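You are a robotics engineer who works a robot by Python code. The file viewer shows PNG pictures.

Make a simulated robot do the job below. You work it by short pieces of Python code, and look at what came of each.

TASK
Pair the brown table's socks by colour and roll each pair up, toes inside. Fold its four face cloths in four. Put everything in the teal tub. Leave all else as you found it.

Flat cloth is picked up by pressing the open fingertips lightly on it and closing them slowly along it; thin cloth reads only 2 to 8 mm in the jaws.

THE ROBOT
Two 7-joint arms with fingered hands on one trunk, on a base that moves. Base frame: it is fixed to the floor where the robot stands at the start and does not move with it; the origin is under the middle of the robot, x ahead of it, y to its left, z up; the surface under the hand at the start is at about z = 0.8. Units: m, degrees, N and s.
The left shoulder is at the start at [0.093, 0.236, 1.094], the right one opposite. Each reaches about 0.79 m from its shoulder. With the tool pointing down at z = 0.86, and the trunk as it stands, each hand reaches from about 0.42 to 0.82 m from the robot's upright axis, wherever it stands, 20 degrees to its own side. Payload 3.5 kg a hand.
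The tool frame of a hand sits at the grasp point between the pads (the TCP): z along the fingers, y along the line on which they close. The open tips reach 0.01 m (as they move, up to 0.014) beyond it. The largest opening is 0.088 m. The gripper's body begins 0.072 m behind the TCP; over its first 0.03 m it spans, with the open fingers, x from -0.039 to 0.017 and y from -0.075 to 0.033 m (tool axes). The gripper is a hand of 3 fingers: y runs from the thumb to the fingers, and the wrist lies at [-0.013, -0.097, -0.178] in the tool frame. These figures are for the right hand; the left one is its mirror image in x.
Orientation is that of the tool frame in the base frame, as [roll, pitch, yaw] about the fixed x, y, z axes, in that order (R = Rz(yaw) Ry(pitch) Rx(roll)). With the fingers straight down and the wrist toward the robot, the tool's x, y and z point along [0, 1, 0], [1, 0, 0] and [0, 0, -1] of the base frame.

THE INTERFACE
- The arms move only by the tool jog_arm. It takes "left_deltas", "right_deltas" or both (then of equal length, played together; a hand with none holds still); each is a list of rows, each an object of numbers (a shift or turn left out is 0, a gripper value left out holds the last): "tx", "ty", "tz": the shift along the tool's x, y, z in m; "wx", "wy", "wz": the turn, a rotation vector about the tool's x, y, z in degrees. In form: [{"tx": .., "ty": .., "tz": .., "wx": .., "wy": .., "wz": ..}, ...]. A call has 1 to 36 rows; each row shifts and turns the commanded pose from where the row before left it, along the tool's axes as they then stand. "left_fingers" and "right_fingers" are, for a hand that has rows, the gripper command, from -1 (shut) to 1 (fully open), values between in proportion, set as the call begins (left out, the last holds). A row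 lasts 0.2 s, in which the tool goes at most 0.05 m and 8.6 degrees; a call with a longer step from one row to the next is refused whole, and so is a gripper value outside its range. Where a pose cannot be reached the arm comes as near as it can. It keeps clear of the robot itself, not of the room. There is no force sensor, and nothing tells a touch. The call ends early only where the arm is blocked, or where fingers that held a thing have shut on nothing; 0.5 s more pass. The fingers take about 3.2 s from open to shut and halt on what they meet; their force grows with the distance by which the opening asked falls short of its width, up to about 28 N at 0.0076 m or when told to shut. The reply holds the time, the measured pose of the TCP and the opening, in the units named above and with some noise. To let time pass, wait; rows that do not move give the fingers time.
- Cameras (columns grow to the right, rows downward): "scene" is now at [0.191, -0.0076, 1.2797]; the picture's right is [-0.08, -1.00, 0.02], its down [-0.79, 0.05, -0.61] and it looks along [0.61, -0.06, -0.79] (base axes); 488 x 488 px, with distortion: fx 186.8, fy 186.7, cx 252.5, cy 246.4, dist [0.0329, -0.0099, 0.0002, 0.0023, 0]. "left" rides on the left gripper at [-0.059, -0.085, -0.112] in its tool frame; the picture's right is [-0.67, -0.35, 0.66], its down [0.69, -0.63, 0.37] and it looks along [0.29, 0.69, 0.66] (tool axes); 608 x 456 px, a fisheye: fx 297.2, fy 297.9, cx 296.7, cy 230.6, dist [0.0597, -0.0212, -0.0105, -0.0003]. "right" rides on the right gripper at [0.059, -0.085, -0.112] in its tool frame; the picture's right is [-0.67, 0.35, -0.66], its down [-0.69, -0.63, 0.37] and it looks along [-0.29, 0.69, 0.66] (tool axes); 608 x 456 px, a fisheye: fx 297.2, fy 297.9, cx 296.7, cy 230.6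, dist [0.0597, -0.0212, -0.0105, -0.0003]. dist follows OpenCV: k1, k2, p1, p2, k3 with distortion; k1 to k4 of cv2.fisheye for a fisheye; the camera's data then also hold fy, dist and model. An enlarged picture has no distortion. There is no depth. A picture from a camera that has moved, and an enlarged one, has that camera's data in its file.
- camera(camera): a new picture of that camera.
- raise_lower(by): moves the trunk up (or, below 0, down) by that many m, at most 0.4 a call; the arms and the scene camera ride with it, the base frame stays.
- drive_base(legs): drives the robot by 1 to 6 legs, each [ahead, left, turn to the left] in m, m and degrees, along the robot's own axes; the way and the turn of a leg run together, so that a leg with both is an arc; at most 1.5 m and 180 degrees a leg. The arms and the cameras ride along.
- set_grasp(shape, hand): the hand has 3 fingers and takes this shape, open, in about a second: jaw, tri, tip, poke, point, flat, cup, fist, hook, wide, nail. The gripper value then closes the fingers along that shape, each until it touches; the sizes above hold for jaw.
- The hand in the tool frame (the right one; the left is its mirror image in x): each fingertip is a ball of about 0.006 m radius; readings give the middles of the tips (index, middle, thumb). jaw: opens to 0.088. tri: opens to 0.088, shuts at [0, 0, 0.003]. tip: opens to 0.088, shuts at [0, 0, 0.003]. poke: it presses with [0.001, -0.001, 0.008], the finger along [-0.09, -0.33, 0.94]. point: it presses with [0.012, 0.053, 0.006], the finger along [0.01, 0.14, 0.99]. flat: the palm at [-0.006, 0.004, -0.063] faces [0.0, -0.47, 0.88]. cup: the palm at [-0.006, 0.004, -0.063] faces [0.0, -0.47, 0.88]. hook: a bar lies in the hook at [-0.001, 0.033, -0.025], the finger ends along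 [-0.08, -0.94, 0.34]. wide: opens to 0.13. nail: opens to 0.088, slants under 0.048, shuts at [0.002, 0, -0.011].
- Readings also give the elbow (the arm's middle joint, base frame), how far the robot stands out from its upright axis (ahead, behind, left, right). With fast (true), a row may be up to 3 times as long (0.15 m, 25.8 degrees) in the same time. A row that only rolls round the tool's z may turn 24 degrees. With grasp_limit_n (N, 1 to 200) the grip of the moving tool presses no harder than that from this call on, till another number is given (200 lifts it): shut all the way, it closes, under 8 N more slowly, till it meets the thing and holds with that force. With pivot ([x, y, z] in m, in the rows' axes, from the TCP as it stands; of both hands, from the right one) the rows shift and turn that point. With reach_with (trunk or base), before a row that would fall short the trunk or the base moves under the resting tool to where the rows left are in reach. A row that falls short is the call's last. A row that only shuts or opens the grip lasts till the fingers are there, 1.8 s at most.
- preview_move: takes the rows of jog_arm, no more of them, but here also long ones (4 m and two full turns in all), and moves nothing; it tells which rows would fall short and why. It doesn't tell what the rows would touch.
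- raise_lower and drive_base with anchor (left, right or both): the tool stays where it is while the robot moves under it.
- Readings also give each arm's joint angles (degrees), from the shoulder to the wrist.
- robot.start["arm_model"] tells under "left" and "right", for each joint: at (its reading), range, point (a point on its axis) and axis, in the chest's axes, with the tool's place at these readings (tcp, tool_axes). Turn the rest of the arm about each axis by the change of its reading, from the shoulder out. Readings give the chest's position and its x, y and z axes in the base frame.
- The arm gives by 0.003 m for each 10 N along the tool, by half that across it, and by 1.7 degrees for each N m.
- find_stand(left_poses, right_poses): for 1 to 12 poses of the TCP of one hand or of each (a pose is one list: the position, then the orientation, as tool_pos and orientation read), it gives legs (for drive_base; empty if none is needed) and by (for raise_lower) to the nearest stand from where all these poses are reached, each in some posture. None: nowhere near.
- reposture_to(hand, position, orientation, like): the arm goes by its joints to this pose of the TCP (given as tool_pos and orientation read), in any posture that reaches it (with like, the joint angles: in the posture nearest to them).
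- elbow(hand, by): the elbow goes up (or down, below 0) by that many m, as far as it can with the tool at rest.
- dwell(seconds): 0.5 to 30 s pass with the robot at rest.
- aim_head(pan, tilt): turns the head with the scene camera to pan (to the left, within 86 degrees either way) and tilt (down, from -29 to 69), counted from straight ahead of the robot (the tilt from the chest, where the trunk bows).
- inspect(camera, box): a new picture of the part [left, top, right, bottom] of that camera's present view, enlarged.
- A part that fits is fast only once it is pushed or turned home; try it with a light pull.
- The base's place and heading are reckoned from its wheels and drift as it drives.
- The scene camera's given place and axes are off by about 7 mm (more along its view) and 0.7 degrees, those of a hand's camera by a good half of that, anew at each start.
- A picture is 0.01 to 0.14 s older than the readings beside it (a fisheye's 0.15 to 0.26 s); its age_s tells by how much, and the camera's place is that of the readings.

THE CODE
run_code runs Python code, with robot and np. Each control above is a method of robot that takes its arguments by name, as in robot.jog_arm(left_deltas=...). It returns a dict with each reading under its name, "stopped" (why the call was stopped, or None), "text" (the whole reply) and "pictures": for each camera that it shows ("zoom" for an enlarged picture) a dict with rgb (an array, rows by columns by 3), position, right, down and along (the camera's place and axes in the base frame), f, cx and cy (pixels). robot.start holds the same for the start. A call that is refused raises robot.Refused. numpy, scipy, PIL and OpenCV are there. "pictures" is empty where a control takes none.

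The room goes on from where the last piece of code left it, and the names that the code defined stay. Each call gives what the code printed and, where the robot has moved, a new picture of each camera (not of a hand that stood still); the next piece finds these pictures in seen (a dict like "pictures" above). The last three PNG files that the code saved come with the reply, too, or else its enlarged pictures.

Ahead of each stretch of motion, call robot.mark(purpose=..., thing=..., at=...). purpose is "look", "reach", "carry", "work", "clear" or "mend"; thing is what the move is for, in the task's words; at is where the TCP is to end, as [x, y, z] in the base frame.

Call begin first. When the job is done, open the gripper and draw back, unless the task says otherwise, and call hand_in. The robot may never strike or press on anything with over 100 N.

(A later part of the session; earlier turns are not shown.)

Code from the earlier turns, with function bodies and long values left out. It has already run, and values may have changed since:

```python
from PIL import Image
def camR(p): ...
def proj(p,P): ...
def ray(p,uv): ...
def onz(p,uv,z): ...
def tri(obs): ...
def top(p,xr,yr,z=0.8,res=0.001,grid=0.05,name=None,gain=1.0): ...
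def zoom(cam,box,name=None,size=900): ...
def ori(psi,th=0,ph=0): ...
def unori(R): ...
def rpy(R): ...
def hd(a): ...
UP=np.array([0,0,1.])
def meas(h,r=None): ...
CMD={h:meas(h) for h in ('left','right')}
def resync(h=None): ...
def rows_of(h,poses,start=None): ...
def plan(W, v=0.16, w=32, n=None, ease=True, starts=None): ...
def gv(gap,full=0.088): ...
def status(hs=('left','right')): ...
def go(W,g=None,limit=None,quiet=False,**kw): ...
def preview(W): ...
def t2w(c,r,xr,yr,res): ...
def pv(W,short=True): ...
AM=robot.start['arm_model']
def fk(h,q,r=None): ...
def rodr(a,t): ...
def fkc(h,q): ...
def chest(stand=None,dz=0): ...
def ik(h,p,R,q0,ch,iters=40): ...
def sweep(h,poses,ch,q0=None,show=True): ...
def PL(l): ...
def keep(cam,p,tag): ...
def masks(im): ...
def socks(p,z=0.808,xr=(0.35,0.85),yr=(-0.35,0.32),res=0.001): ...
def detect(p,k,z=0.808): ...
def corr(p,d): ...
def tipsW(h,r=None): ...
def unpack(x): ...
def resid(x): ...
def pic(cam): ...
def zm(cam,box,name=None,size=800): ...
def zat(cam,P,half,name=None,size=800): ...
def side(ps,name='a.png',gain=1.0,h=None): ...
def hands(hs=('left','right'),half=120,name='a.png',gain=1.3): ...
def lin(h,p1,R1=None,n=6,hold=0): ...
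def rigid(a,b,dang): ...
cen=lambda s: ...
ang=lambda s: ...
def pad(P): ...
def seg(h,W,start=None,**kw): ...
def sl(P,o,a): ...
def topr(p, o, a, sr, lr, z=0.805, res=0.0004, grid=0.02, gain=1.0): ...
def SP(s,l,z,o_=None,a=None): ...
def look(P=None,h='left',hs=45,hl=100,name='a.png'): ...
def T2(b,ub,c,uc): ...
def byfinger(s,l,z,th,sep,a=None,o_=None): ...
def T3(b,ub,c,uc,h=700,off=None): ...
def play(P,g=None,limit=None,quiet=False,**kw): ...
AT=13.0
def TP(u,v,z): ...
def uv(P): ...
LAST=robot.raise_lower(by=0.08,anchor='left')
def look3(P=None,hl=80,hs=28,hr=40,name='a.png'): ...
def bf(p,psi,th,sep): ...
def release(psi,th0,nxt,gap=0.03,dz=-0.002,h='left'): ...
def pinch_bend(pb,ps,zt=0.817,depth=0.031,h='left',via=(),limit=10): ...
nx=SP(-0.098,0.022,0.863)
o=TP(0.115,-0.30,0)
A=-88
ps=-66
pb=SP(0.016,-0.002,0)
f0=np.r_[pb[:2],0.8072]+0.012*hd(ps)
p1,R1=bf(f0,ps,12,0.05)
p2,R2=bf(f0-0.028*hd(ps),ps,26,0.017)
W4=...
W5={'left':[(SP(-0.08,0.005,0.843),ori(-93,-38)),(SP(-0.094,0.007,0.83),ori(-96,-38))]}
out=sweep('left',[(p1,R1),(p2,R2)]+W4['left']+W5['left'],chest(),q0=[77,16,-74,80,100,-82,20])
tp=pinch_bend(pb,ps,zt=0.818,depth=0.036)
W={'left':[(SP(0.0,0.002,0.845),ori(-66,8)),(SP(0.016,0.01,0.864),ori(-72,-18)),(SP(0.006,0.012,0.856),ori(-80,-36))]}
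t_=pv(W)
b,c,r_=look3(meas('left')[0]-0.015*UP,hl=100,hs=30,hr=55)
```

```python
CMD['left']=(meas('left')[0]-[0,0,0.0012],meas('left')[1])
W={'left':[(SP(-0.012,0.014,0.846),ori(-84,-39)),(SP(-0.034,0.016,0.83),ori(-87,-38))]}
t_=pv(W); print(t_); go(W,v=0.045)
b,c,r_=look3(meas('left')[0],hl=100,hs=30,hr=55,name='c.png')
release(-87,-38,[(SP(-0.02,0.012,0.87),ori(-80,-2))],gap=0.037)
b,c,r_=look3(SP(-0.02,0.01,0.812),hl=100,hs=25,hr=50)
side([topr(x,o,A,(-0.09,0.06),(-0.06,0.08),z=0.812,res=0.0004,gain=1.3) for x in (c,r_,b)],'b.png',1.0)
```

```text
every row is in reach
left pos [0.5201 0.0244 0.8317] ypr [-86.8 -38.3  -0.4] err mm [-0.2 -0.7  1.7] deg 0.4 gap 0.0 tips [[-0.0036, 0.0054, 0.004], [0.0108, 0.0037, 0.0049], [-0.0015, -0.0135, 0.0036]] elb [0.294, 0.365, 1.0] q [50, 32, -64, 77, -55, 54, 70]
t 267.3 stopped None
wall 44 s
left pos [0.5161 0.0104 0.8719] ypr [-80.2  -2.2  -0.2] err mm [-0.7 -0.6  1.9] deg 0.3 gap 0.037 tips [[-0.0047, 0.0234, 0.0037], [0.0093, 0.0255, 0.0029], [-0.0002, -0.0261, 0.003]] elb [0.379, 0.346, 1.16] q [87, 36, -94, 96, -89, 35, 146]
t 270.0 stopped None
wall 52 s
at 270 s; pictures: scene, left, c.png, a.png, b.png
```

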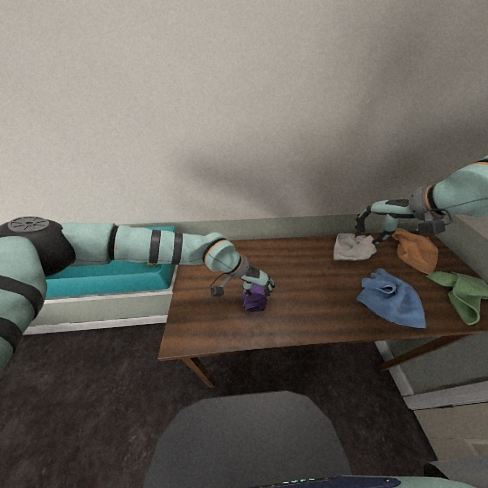

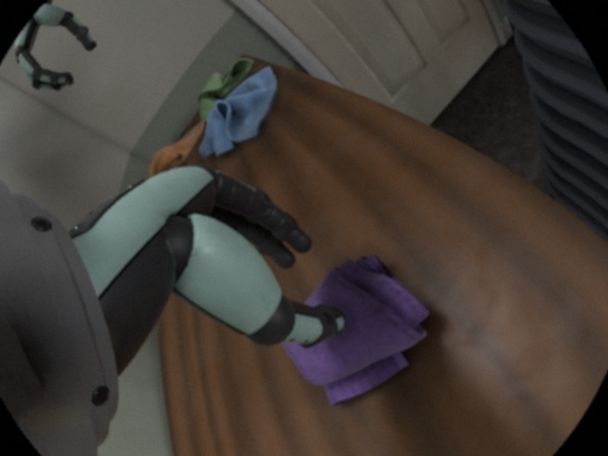

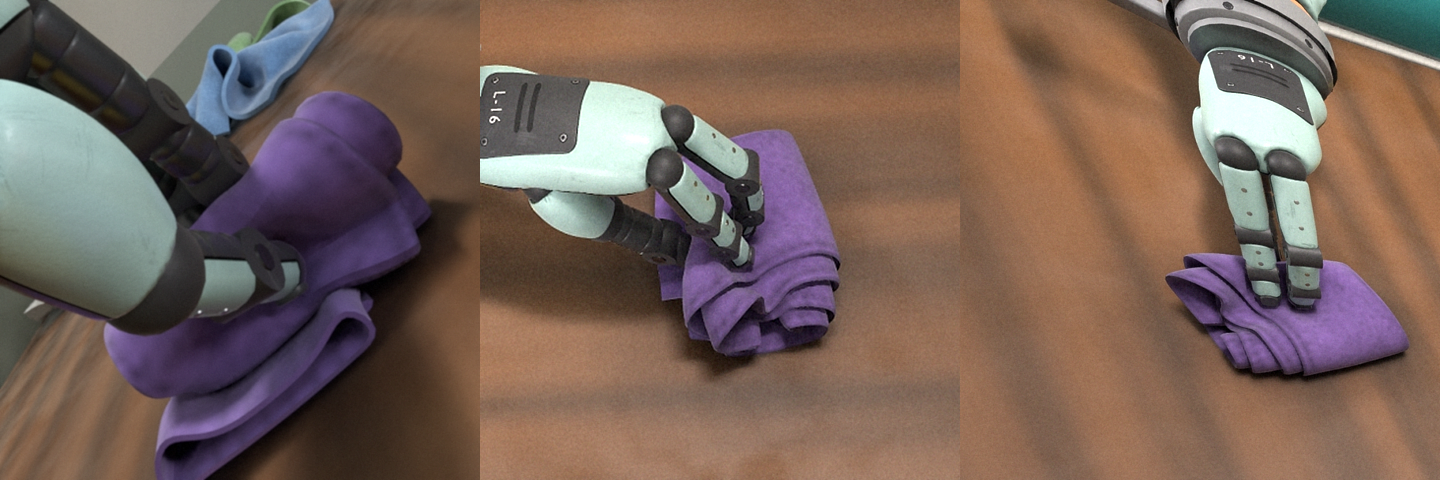

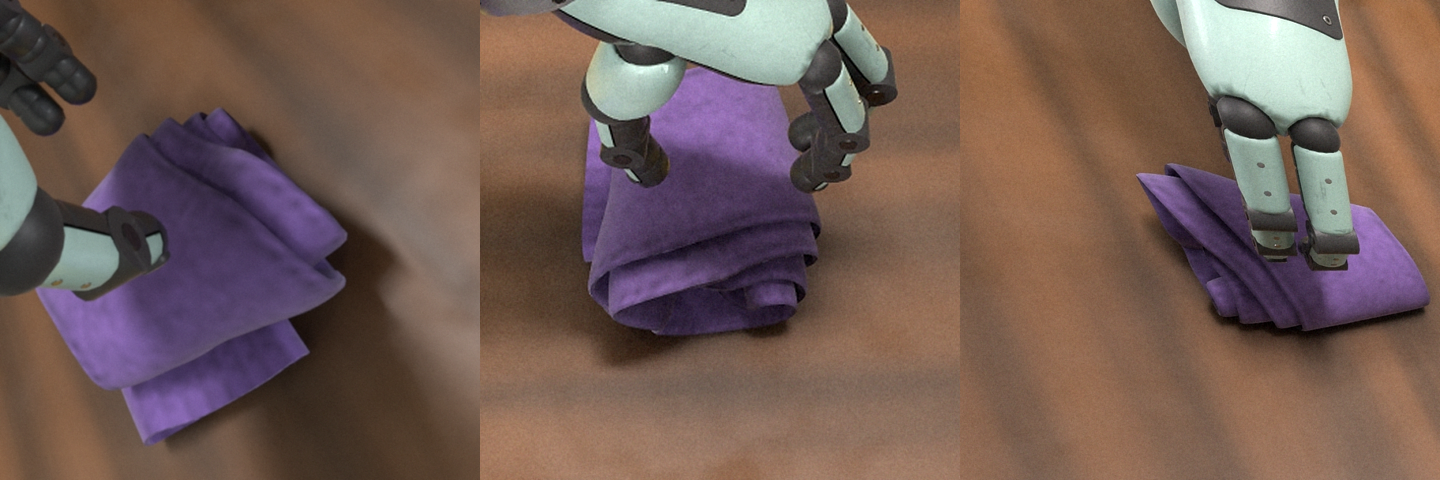

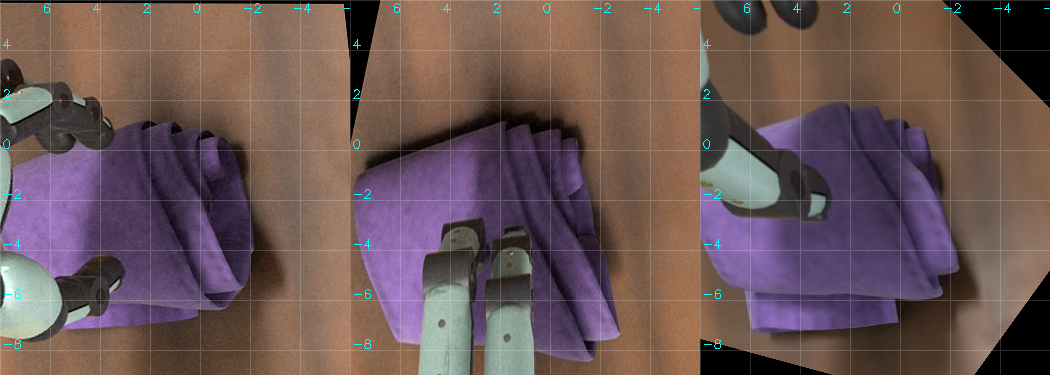

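```python
def jpath(h,q1,n=11):
    q0=np.array(LAST[h+'_joint angles'])
    for u in np.linspace(0,1,n):
        p,R,pts,ax=fk(h,q0+(q1-q0)*u); print(round(u,1),p.round(3),unori(R).round(0),'elb',pts[3].round(2))
tgt=SP(-0.005,0.026,0.915); Rt=ori(-78,12)
for q0 in ([77,20,-70,85,100,-80,15],[95,30,-95,90,60,-30,40]):
    q,e,pts=ik('left',tgt,Rt,q0,chest()); print(q.round(0),e); 
q,e,pts=ik('left',tgt,Rt,[77,20,-70,85,100,-80,15],chest()); jpath('left',q)
```

```text
[ 76.  24. -65.  89. 102. -83.   9.] 4.351697747281549e-15
[ 91.  28. -85.  90. 110. -62.   3.] 7.075977208705443e-14
0.0 [0.513 0.009 0.875] [-80.  -2.   0.] elb [0.38 0.34 1.16]
0.1 [ 0.522 -0.04   0.912] [-82. -17.   2.] elb [0.38 0.34 1.15]
0.2 [ 0.545 -0.073  0.953] [-80. -30.   5.] elb [0.38 0.34 1.15]
0.3 [ 0.579 -0.087  0.986] [-75. -38.   9.] elb [0.38 0.33 1.14]
0.4 [ 0.615 -0.083  1.004] [-66. -42.  12.] elb [0.38 0.33 1.14]
0.5 [ 0.644 -0.067  1.004] [-57. -39.  13.] elb [0.38 0.32 1.13]
0.6 [ 0.657 -0.046  0.986] [-51. -32.  14.] elb [0.38 0.32 1.12]
0.7 [ 0.649 -0.026  0.96 ] [-48. -20.  15.] elb [0.38 0.31 1.12]
0.8 [ 0.622 -0.013  0.934] [-51.  -7.  14.] elb [0.38 0.31 1.11]
0.9 [ 0.58  -0.006  0.917] [-61.   5.   9.] elb [0.38 0.31 1.1 ]
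1.0 [ 0.531 -0.004  0.915] [-78.  12.   0.] elb [0.38 0.3  1.1 ]
at 270 s; pictures: none, as the robot has not moved
```

```python
def repost(h,p,R,like):
    global LAST
    LAST=robot.reposture_to(hand=h,position=[float(x) for x in p],orientation=[float(x) for x in rpy(R)],like=[float(x) for x in like])
    CMD[h]=(np.array(p,float),R); status([h])
robot.mark(purpose='reach',thing='purple sock roll',at=SP(-0.01,0.026,0.817).tolist())
repost('left',SP(-0.003,0.028,0.90),ori(-78,12),q)
tp=pinch_bend(SP(0.008,0.028,0),-78,zt=0.82,depth=0.037,limit=12); print(sl(tp,o,A))
robot.mark(purpose='carry',thing='purple sock roll',at=TP(0.28,0.09,0.835).tolist())
go({'left':[(SP(-0.012,0.028,0.86),ori(-76,28)),(SP(-0.04,0.045,0.93),ori(-62,26))]},v=0.1)
b,c,r_=look3(meas('left')[0]-0.03*UP,hl=110,hs=35,hr=70)
```

```text
left pos [ 0.5331 -0.0061  0.8999] ypr [-77.9  12.   -0.1] err mm [-0.3 -0.6 -0.1] deg 0.1 gap 0.037 tips [[-0.0047, 0.0234, 0.0037], [0.0093, 0.0255, 0.0029], [-0.0002, -0.0261, 0.003]] elb [0.382, 0.3, 1.092] q [75, 23, -66, 89, 100, -81, 8]
t 273.9 stopped None
left pos [0.5297 0.0047 0.8167] ypr [-78.2  27.6  -0.2] err mm [ 0.5 -0.5  0.9] deg 0.2 gap 0.0062 tips [[-0.0047, 0.0051, 0.0039], [0.0094, 0.0032, 0.0046], [0.001, -0.0201, 0.0029]] elb [0.386, 0.249, 1.073] q [75, 13, -76, 74, 97, -86, 9]
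t 277.5 stopped None
wall 46 s
[[-0.0098  0.0205  0.8109]
 [-0.0142  0.034   0.8111]
 [-0.0323  0.0224  0.8234]]
left pos [0.5493 0.032  0.9301] ypr [-62.4  26.2  -0.3] err mm [ 0.2 -0.1  0.1] deg 0.5 gap 0.0 tips [[-0.0094, 0.0003, 0.0034], [0.0113, 0.0011, 0.0045], [0.0019, -0.0187, 0.004]] elb [0.398, 0.288, 1.144] q [85, 24, -72, 83, 109, -93, 29]
t 279.6 stopped None
wall 43 s
at 280 s; pictures: scene, left, a.png
```

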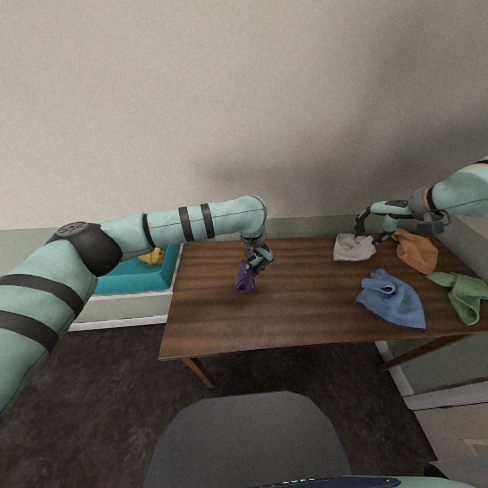

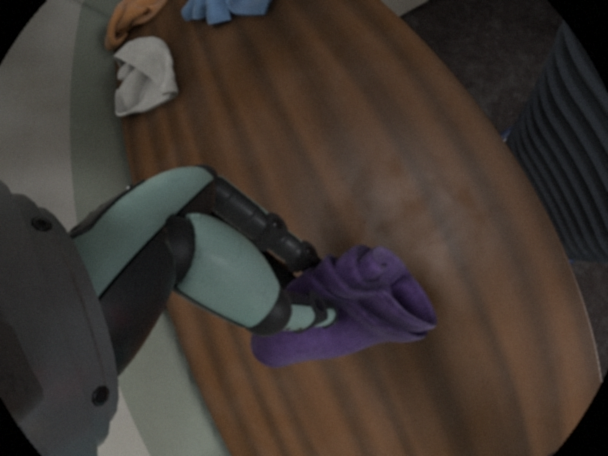

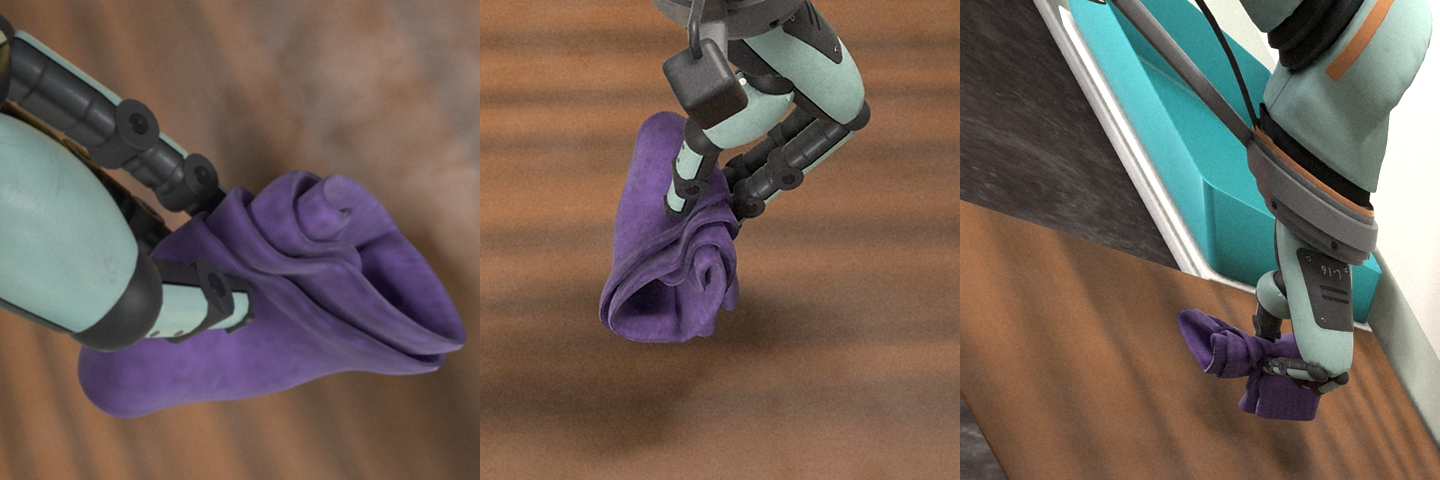

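```python
W={'left':[(TP(0.21,-0.10,0.99),ori(-30,20)),(TP(0.26,0.05,0.99),ori(6,14)),(TP(0.262,0.08,0.93),ori(13,10))]}
t_=pv(W); print(t_)
if 'every row' in t_:
    go(W,v=[0.15,0.15,0.11]); b=zat('left',TP(0.28,0.08,0.84),130); c=zat('scene',TP(0.28,0.08,0.86),30); side([b,c,topr(b,TP(0,0,0),AT,(0.19,0.43),(0.0,0.2),z=0.82,res=0.0004)],'a.png',1.4,h=520)
```

```text
every row is in reach
left pos [0.5628 0.3943 0.9303] ypr [12.8  9.9 -0.1] err mm [-0.5  0.4  0.3] deg 0.2 gap 0.0 tips [[-0.0046, 0.0002, 0.0028], [0.012, 0.0033, 0.0055], [0.0059, -0.0176, 0.0033]] elb [0.228, 0.491, 1.174] q [67, 73, -67, 98, 88, -70, 65]
t 284.6 stopped None
wall 100 s
at 285 s; pictures: scene, left, a.png
```

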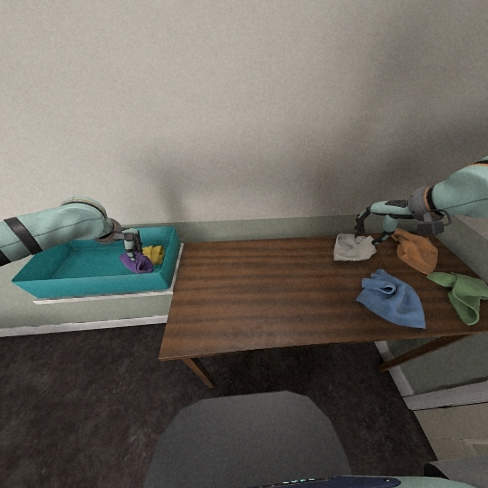

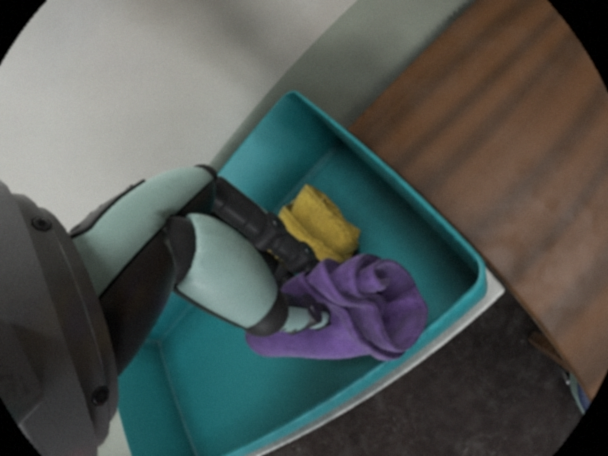

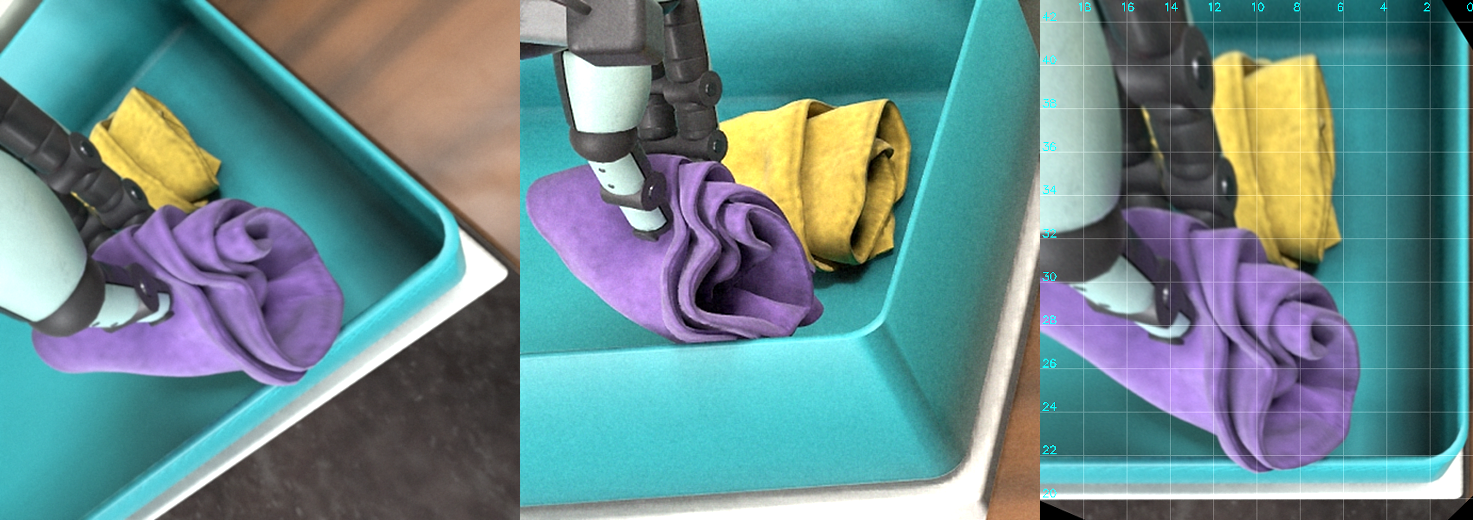

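```python
W={'left':[(TP(0.274,0.082,0.915),ori(23,5)),(TP(0.266,0.08,0.872),ori(25,7)),(TP(0.279,0.083,0.85),ori(25,14)),(TP(0.289,0.087,0.837),ori(25,19))]}
t_=pv(W); print(t_); go(W,v=0.06)
b=zat('left',meas('left')[0],110); c=zat('scene',TP(0.28,0.08,0.84),30); side([b,c],'b.png',1.4,h=520)
robot.mark(purpose='clear',thing='purple sock roll',at=TP(0.27,0.06,0.97).tolist())
P=lin('left',TP(0.285,0.087,0.846),ori(25,19),n=4)
P+=seg('left',[(TP(0.283,0.087,0.89),ori(22,14)),(TP(0.27,0.06,0.975),ori(10,3))],start=P[-1],v=0.1)
play({'left':P},g={'left':gv(0.032)})
b=zat('left',TP(0.3,0.09,0.83),90); c=zat('scene',TP(0.3,0.09,0.84),25); side([b,c],'a.png',1.4,h=600)
```

```text
every row is in reach
left pos [0.5879 0.4069 0.8372] ypr [25.  19.   0.1] err mm [-0.1  0.1  0.2] deg 0.1 gap 0.0 tips [[-0.0046, 0.0002, 0.0028], [0.012, 0.0033, 0.0055], [0.0068, -0.0183, 0.0031]] elb [0.278, 0.455, 1.121] q [65, 58, -70, 74, 89, -72, 67]
t 291.0 stopped None
wall 57 s
left pos [0.5749 0.3758 0.9755] ypr [10.   3.3  0. ] err mm [-0.7 -0.4  0.5] deg 0.3 gap 0.0338 tips [[-0.0043, 0.0217, 0.0039], [0.0094, 0.0214, 0.0032], [-0.0001, -0.0225, 0.0022]] elb [0.224, 0.492, 1.185] q [68, 75, -62, 103, 84, -71, 68]
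t 294.0 stopped None
wall 33 s
at 294 s; pictures: scene, left, b.png, a.png
```

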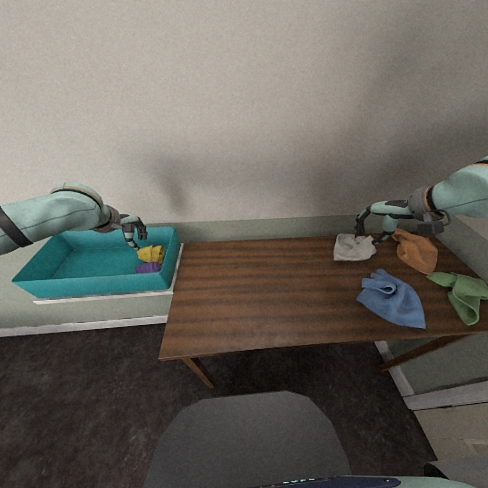

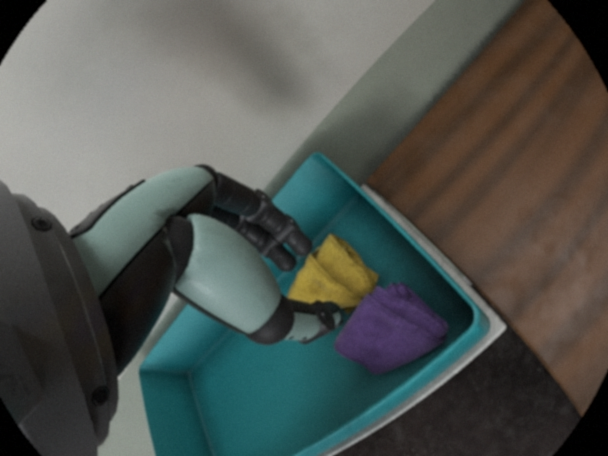

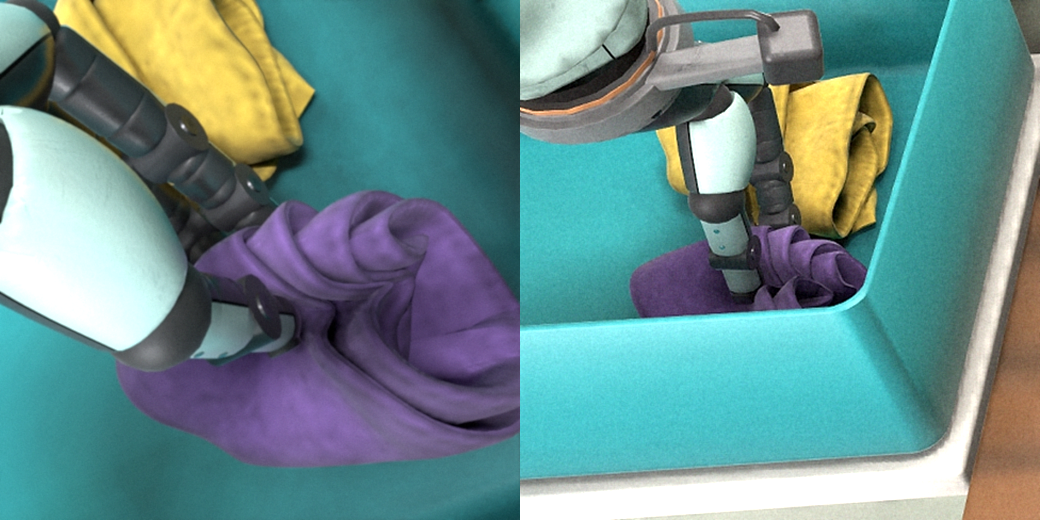

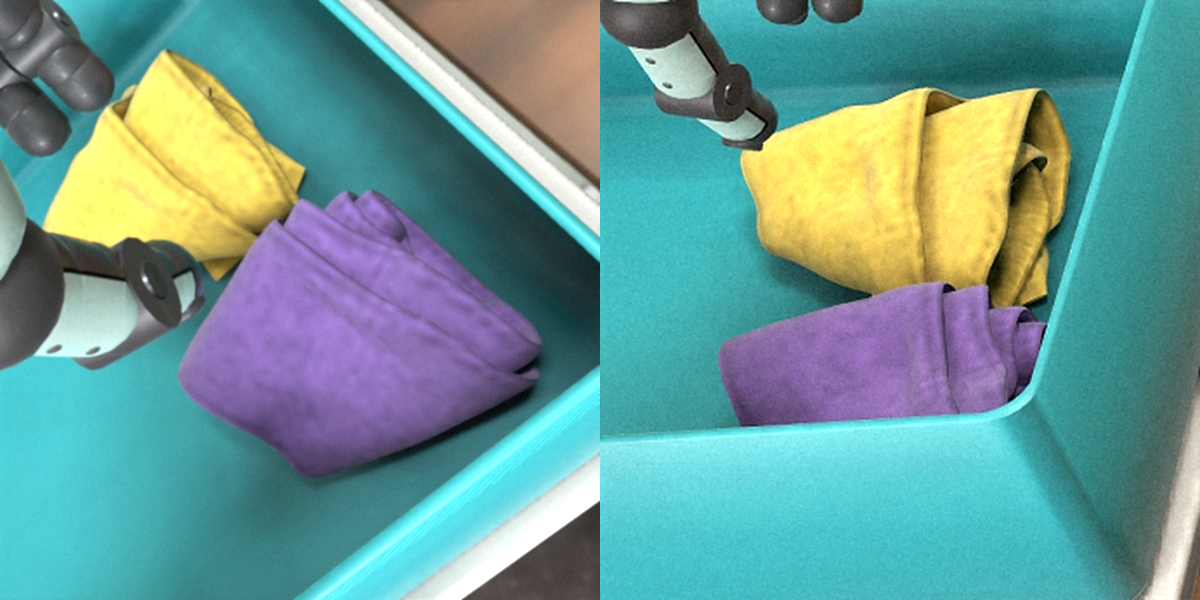

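```python
cb=zat('scene',[0.62,-0.43,0.82],42); rb=zat('right',[0.62,-0.43,0.82],100); side([cb,rb],'a.png',1.4,h=650)
cw=zat('scene',[0.82,-0.34,0.82],26); rw=zat('right',[0.82,-0.34,0.82],70); side([cw,rw],'b.png',1.3,h=650)
co=zat('scene',[0.84,-0.6,0.82],30); cg=zat('scene',[0.66,-0.68,0.82],34); side([co,cg],'c.png',1.5,h=650)
```

```text
at 294 s; pictures: a.png, b.png, c.png
```

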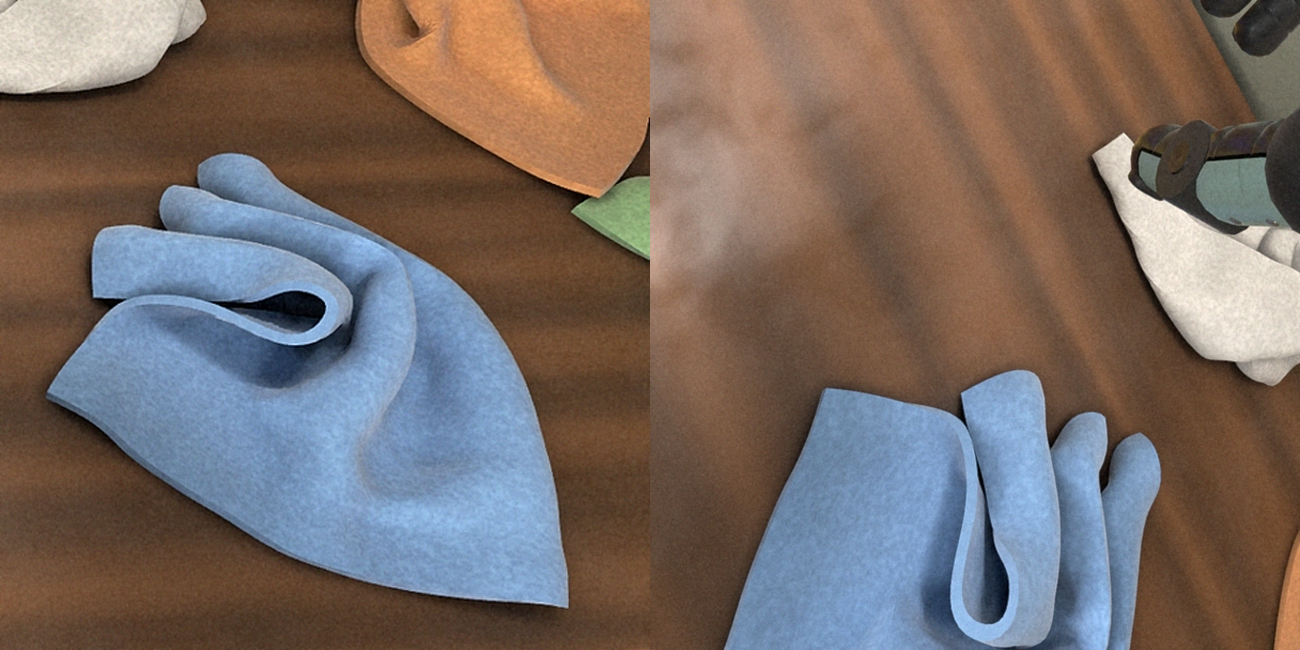

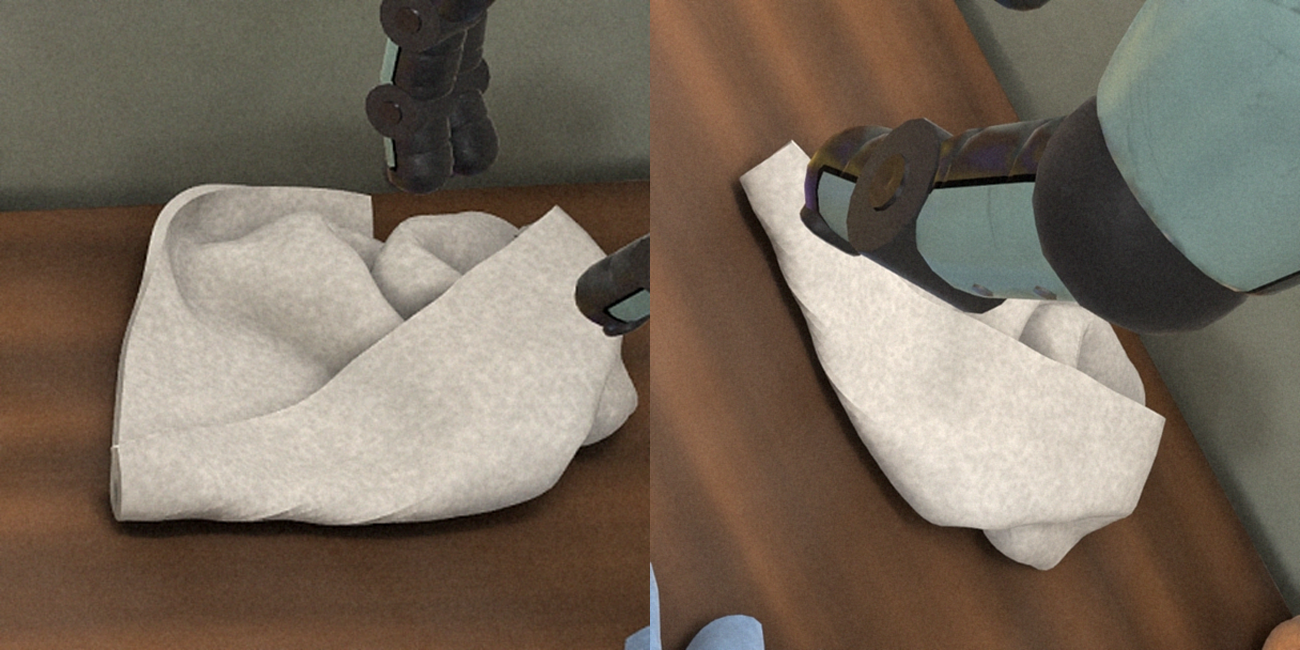

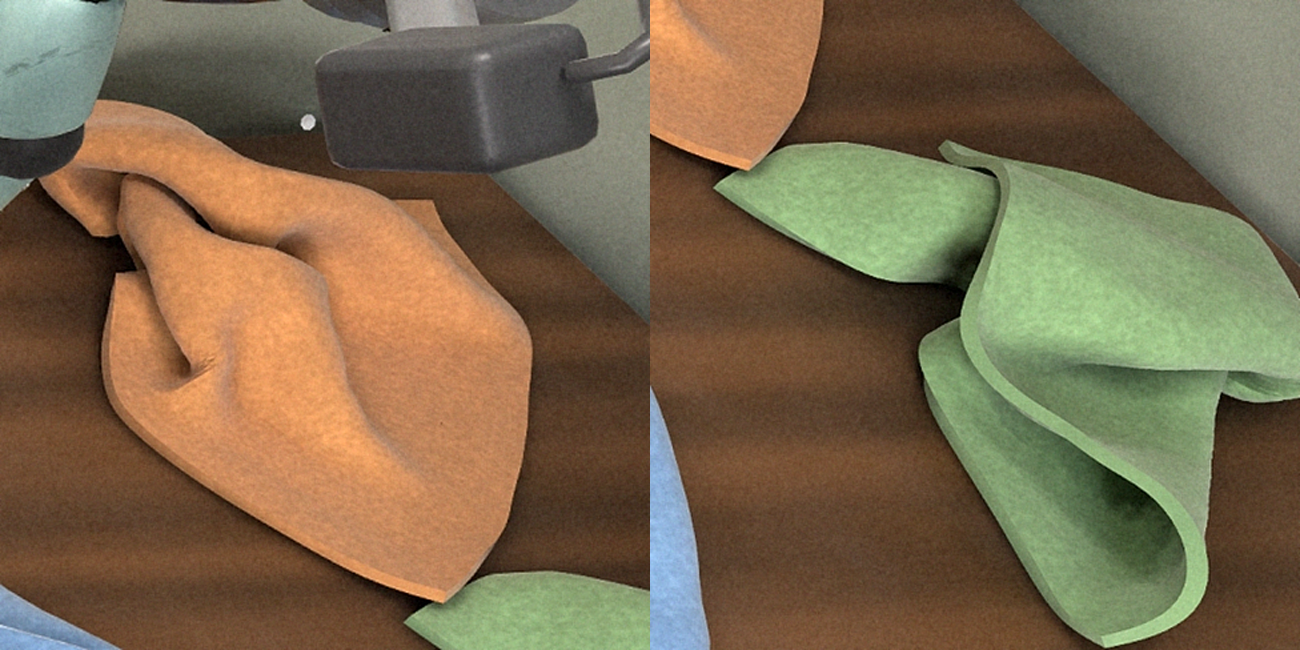

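```python
def px(p,u,h): return np.array(u,float)*p['rgb'].shape[0]/h
def TT(*obs):
    X,e=tri([(p,px(p,u,h)) for p,u,h in obs]); return X,max(e)
for nm,a_,b_ in (('A',[47,398],[176,389]),('C',[94,297],[312,394]),('loop',[330,310],[335,640])):
    X,e=TT((cb,a_,650),(rb,b_,650)); print(nm,X.round(3),uv(X),round(e,4))
AB=onz(cb,px(cb,[[47,398],[110,440],[200,505],[300,565],[430,594],[567,606]],650),0.803); print(AB.round(3),uv(AB),np.linalg.norm(np.diff(AB,axis=0),axis=1).sum())
# edge A-C by epipolar matching
e1=np.array([[47,398],[85,345],[115,308],[160,297],[215,308],[260,332],[300,341],[328,322],[322,297],[290,287],[250,298],[200,302],[140,300],[94,297]],float)
e2=np.array([[176,389],[230,400],[285,410],[315,440],[320,500],[310,570],[315,625],[340,640],[362,610],[355,560],[335,510],[325,460],[318,425],[312,394]],float)
Q=[TT((cb,a_,650),(rb,b_,650)) for a_,b_ in zip(e1,e2)]; P_=np.array([q[0] for q in Q]); print(P_.round(3),np.round([q[1] for q in Q],4),np.linalg.norm(np.diff(P_,axis=0),axis=1).sum())
for nm,a_,b_ in (('W top corner',[557,206],[515,418]),('W fold',[115,445],[143,141]),):
    X,e=TT((cw,a_,650),(rw,b_,650)); print(nm,X.round(3),uv(X),round(e,4))
```

```text
A [ 0.584 -0.314  0.794] [[ 0.123 -0.614]] 0.0003
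C [ 0.638 -0.347  0.795] [[ 0.169 -0.659]] 0.0009
loop [ 0.599 -0.404  0.862] [[ 0.118 -0.705]] 0.003
[[ 0.579 -0.309  0.803]
 [ 0.563 -0.331  0.803]
 [ 0.539 -0.36   0.803]
 [ 0.519 -0.392  0.803]
 [ 0.514 -0.438  0.803]
 [ 0.517 -0.49   0.803]] [[ 0.119 -0.608]
 [ 0.098 -0.626]
 [ 0.068 -0.649]
 [ 0.042 -0.676]
 [ 0.027 -0.72 ]
 [ 0.018 -0.77 ]] 0.20075870901185777
[[ 0.584 -0.314  0.794]
 [ 0.597 -0.323  0.819]
 [ 0.615 -0.339  0.822]
 [ 0.622 -0.357  0.826]
 [ 0.617 -0.376  0.83 ]
 [ 0.608 -0.395  0.828]
 [ 0.604 -0.411  0.83 ]
 [ 0.608 -0.416  0.842]
 [ 0.616 -0.412  0.848]
 [ 0.615 -0.394  0.854]
 [ 0.614 -0.379  0.846]
 [ 0.62  -0.366  0.832]
 [ 0.631 -0.357  0.81 ]
 [ 0.638 -0.347  0.795]] [0.0003 0.0009 0.0006 0.0006 0.     0.0021 0.0035 0.0029 0.0015 0.0003
 0.0028 0.0038 0.0008 0.0009] 0.25715836876743015
W top corner [ 0.882 -0.422  0.835] [[ 0.389 -0.787]] 0.002
W fold [ 0.76  -0.261  0.82 ] [[ 0.306 -0.603]] 0.0007
at 294 s; pictures: none, as the robot has not moved
```

```python
s=pic('scene')
top(s,(0.30,1.05),(-0.95,0.45),res=0.0014,name='a.png')
pz=zat('scene',[0.72,-0.5,0.8],85,name='b.png',size=1000)
Image.fromarray(pic('right')['rgb']).save('c.png')
print(LAST['text'])
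```

```text
clock: 294.0
left_tool_pos: [0.5749, 0.3758, 0.9755]
left_orientation: [-176.7, 0.0, 100.0]
left_finger_gap: 0.0338
left_shape: jaw
left_fingertips: [[-0.0043, 0.0217, 0.0039], [0.0094, 0.0214, 0.0032], [-0.0001, -0.0225, 0.0022]]
left_joint angles: [68.5, 74.9, -62.4, 103.1, 84.5, -71.1, 67.7]
left_elbow: [0.224, 0.492, 1.185]
right_tool_pos: [0.6046, -0.2398, 1.0641]
right_orientation: [179.6, 0.2, 125.3]
right_finger_gap: 0.0286
right_shape: jaw
right_fingertips: [[0.005, 0.0212, 0.0029], [-0.0098, 0.0217, 0.0038], [-0.001, -0.0217, 0.0029]]
right_joint angles: [91.2, 103.9, -82.9, 124.2, -103.5, 53.5, -171.8]
right_elbow: [0.329, -0.51, 1.279]
left joints allow a turn about the tool's z of: [120.0, -80.0]
trunk travel left (down, up): [-0.254, 0.201]
robot x, y, heading: [0.0955, -0.0297, 12.8]
stands out: [0.61, 0.26, 0.55, 0.59]
chest position: [0.1038, -0.0299, 1.1781]
chest axes: [[0.9697, 0.2183, -0.1098], [-0.2197, 0.9756, 0.0002], [0.1072, 0.0239, 0.994]]
head pan, tilt: [-4.7, 40.3]
at 294 s; pictures: a.png, b.png, c.png
```

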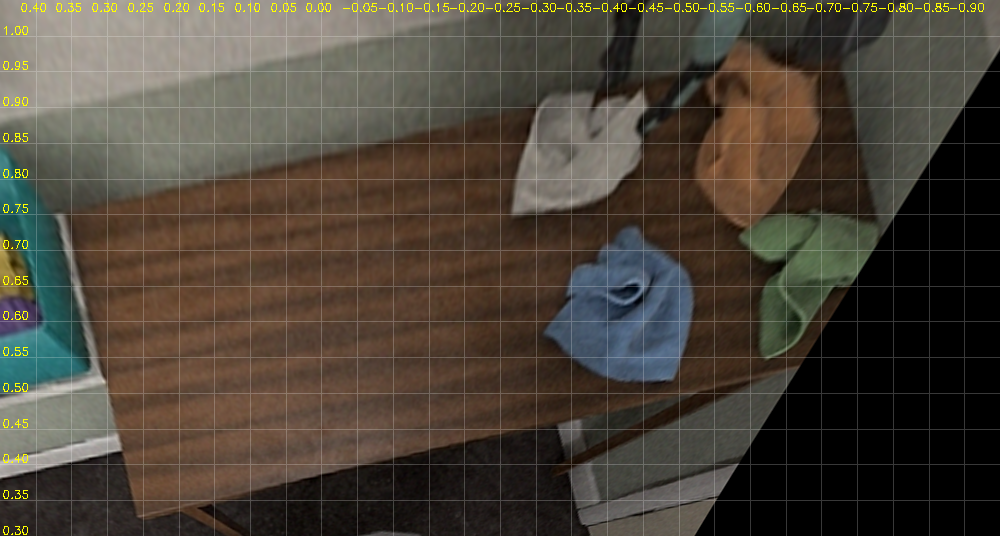

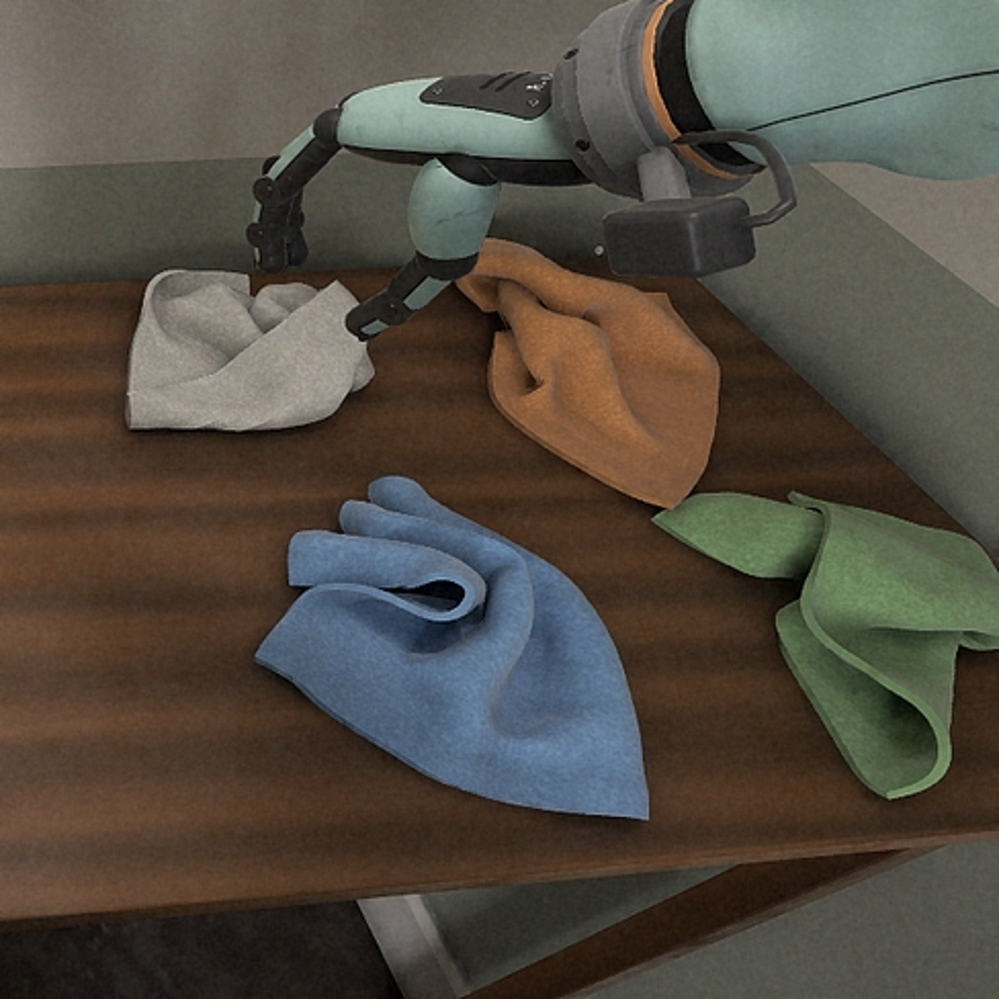

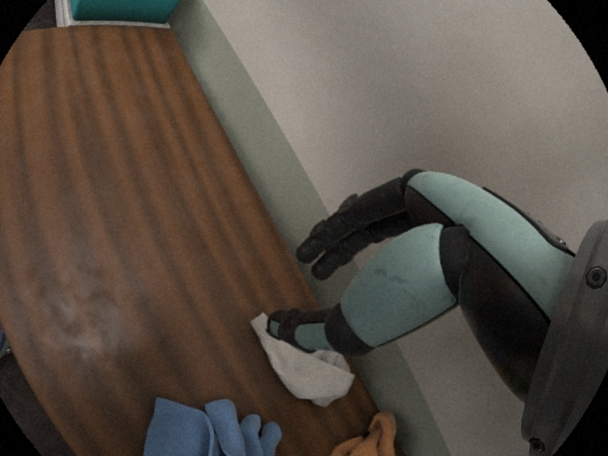

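```python
print(AM['left']['range'])
ch=chest()
a_,R_,pts,axs=fk('left',np.array(LAST['left_joint angles']));print(pts.round(3))
cA=onz(pz,px(pz,[[255,662]],1000),0.802)[0];cB=onz(pz,px(pz,[[648,818]],1000),0.802)[0]
print(cA,cB,uv(cA),uv(cB))
ql=[75,50,-60,100,100,-90,40]
for ps in (-40,-60,-80):
    sweep('left',[(np.r_[cA[:2],0.809]+0.025*hd(ps),ori(ps,-2))],ch,ql)
for ps in (10,35):
    sweep('right',[(np.r_[cB[:2],0.809]+0.025*hd(ps),ori(ps,-2))],ch,ql)
print()
for (u,z,th) in [(0.08,0.81,0),(0.13,0.81,0),(0.3,0.81,0),(0.38,0.81,0),(0.12,1.08,0),(0.12,1.08,-20),(0.2,1.08,0),(0.2,1.08,-20),(0.3,0.93,0)]:
    sweep('right',[(TP(u,-0.34,z),ori(13+40,th))],ch,ql)
print(robot.find_stand(left_poses=[PL(np.r_[cA[:2],0.809]+0.025*hd(-70),ori(-70,-2))],right_poses=[PL(np.r_[cB[:2],0.809]+0.025*hd(35),ori(35,-2))])['text'][:400])
```

```text
[[-66.0, 170.0], [-23.0, 147.0], [-147.0, 147.0], [2.0, 144.0], [-164.0, 164.0], [-164.0, 164.0], [-172.0, 172.0]]
[[0.1   0.147 1.175]
 [0.106 0.213 1.185]
 [0.133 0.299 1.186]
 [0.223 0.492 1.185]
 [0.316 0.471 1.178]
 [0.483 0.373 1.162]
 [0.513 0.378 1.116]]
[ 0.57925472 -0.309893    0.802     ] [ 0.51790053 -0.49071331  0.802     ] [[ 0.119 -0.609]] [[ 0.019 -0.772]]
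l [ 0.598 -0.326  0.809] [-40.  -2.  -0.] err 0.167 [85, -23, -89, 21, 70, -41, 47] elb [0.35 0.06 1.09] wr [ 0.55 -0.12  0.98]
l [ 0.592 -0.332  0.809] [-60.  -2.   0.] err 0.182 [80, -21, -80, 20, 82, -39, 8] elb [0.35 0.07 1.07] wr [ 0.56 -0.09  0.97]
l [ 0.584 -0.335  0.809] [-80.  -2.   0.] err 0.196 [77, -19, -65, 19, 89, -47, -24] elb [0.35 0.08 1.07] wr [ 0.57 -0.07  0.97]
r [ 0.543 -0.486  0.809] [10. -2.  0.] err 0.000 [-15, 100, -30, 102, 1, -7, 100] elb [ 0.27 -0.55  1.21] wr [ 0.44 -0.52  0.98]
r [ 0.538 -0.476  0.809] [35. -2.  0.] err 0.000 [30, 103, -81, 96, 20, 21, 52] elb [ 0.3  -0.54  1.22] wr [ 0.46 -0.55  0.98]

r [ 0.48  -0.056  0.81 ] [53.  0.  0.] err 0.000 [36, 53, -61, 126, 46, -68, 59] elb [ 0.39 -0.42  1.02] wr [ 0.43 -0.14  0.99]
r [ 0.529 -0.045  0.81 ] [53.  0.  0.] err 0.000 [41, 51, -60, 117, 52, -64, 52] elb [ 0.41 -0.41  1.02] wr [ 0.48 -0.13  0.99]
r [ 0.695 -0.007  0.81 ] [53.  0.  0.] err 0.000 [56, 35, -54, 73, 73, -55, 17] elb [ 0.46 -0.31  1.03] wr [ 0.65 -0.09  0.99]
r [0.773 0.011 0.81 ] [53.  0.  0.] err 0.000 [67, 19, -46, 34, 86, -53, -13] elb [ 0.48 -0.21  1.06] wr [ 0.72 -0.07  0.99]
r [ 0.519 -0.047  1.08 ] [53.  0.  0.] err 0.000 [78, 69, -51, 132, 101, -84, 67] elb [ 0.46 -0.42  1.21] wr [ 0.47 -0.13  1.26]
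r [ 0.519 -0.047  1.08 ] [ 53. -20.  -0.] err 0.000 [53, 69, -32, 142, 76, -74, 66] elb [ 0.43 -0.45  1.13] wr [ 0.44 -0.18  1.21]
r [ 0.597 -0.029  1.08 ] [53.  0.  0.] err 0.000 [79, 62, -52, 113, 101, -83, 54] elb [ 0.48 -0.39  1.19] wr [ 0.55 -0.11  1.26]
r [ 0.597 -0.029  1.08 ] [ 53. -20.  -0.] err 0.000 [61, 65, -40, 125, 77, -65, 52] elb [ 0.45 -0.43  1.14] wr [ 0.52 -0.16  1.21]
r [ 0.695 -0.007  0.93 ] [53.  0.  0.] err 0.000 [65, 43, -52, 85, 84, -69, 29] elb [ 0.49 -0.33  1.09] wr [ 0.65 -0.09  1.11]
Traceback (most recent call last):
  File "code103", line 14, in <module>
    print(robot.find_stand(left_poses=[PL(np.r_[cA[:2],0.809]+0.025*hd(-70),ori(-70,-2))],right_poses=[PL(np.r_[cB[:2],0.809]+0.025*hd(35),ori(35,-2))])['text'][:400])
                                       ~~^^^^^^^^^^^^^^^^^^^^^^^^^^^^^^^^^^^^^^^^^^^^^^^
TypeError: PL() takes 1 positional argument but 2 were given
at 294 s; pictures: none, as the robot has not moved
```

```python
def sols(h,p,R,ch=None,n=60,seed=0,show=True):
    ch=ch or chest(); rs=np.random.RandomState(seed); rg=np.array(AM[h]['range']); out=[]
    for i in range(n):
        q0=np.array([rs.uniform(-20,100),rs.uniform(10,110),rs.uniform(-90,0),rs.uniform(60,130),rs.uniform(-120,120),rs.uniform(-100,-20),rs.uniform(-120,120)])
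        q,e,pts=ik(h,p,R,q0,ch)
        if e<0.001: out.append((q,pts))
    out.sort(key=lambda a:a[1][3][2]); last=None
    if show:
        for q,pts in out:
            if last is None or np.abs(q-last).max()>12: print(q.round(0).astype(int).tolist(),pts[3].round(2)); last=q
    return out
print('B');_=sols('right',np.r_[cB[:2],0.809]+0.025*hd(35),ori(35,-2),n=40)
print('A');_=sols('right',np.r_[cA[:2],0.809]+0.025*hd(-75),ori(-75,-2),n=25)
```

```text
B
[3, 24, 50, 95, 91, -112, -22] [ 0.23 -0.39  0.91]
[-9, 38, 34, 94, 96, -89, -24] [ 0.19 -0.46  0.95]
[-17, 52, 22, 94, 102, -69, -27] [ 0.18 -0.51  1.01]
[-21, 62, 15, 94, 107, -56, -30] [ 0.18 -0.53  1.05]
[-24, 72, 7, 93, 115, -43, -36] [ 0.2  -0.55  1.09]
[-18, 94, -20, 94, -34, 21, 97] [ 0.25 -0.55  1.18]
[-11, 98, -32, 94, -16, 19, 83] [ 0.27 -0.55  1.2 ]
[3, 101, -50, 95, 3, 19, 67] [ 0.28 -0.54  1.21]
[19, 102, -69, 96, 14, 20, 57] [ 0.29 -0.54  1.22]
[33, 103, -85, 96, 21, 21, 51] [ 0.3  -0.54  1.22]
[37, 103, -89, 96, -147, -21, -121] [ 0.3  -0.53  1.22]
[49, 103, -102, 96, 27, 22, 44] [ 0.31 -0.53  1.23]
A
[18, -1, 18, 106, 1, -125, 105] [ 0.28 -0.23  0.88]
at 294 s; pictures: none, as the robot has not moved
```

```python
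pB=np.r_[cB[:2],0.809]+0.028*hd(35)
q1,e,pts=ik('right',pB+[0,0,0.13],ori(35,-2),[-10,52,15,105,100,-72,-20],ch);print(q1.round(0),e,pts[3])
jpath('right',q1)
zB=zat('scene',cB+[0.03,0.03,0],30,name='a.png',size=800)
topr(pz,np.array([0.45,-0.55]),0,(0,0.32),(-0.02,0.3),0.802,0.0004) if False else top(pz,(0.48,0.76),(-0.56,-0.28),z=0.803,res=0.0004,grid=0.02,name='b.png');
```

```text
[-19.  59.  38. 105. 112. -86.  -8.] 3.633346192251205e-15 [ 0.18466851 -0.53101827  1.04688218]
0.0 [ 0.601 -0.241  1.067] [35. -1. -0.] elb [ 0.33 -0.51  1.28]
0.1 [ 0.59  -0.157  1.095] [26. -3. 30.] elb [ 0.35 -0.51  1.27]
0.2 [ 0.594 -0.101  1.149] [15.  4. 62.] elb [ 0.36 -0.5   1.24]
0.3 [ 0.624 -0.089  1.21 ] [10. 19. 95.] elb [ 0.37 -0.5   1.22]
0.4 [ 0.675 -0.125  1.248] [ 16.  36. 132.] elb [ 0.37 -0.5   1.19]
0.5 [ 0.73  -0.198  1.241] [  37.   46. -179.] elb [ 0.36 -0.51  1.15]
0.6 [ 0.762 -0.287  1.186] [  61.   40. -128.] elb [ 0.35 -0.51  1.12]
0.7 [ 0.754 -0.367  1.102] [ 68.  24. -89.] elb [ 0.32 -0.52  1.09]
0.8 [ 0.705 -0.424  1.017] [ 62.   9. -58.] elb [ 0.28 -0.52  1.07]
0.9 [ 0.628 -0.457  0.959] [ 49.  -0. -28.] elb [ 0.24 -0.53  1.05]
1.0 [ 0.541 -0.475  0.939] [35. -2.  0.] elb [ 0.18 -0.53  1.05]
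at 294 s; pictures: a.png, b.png
```

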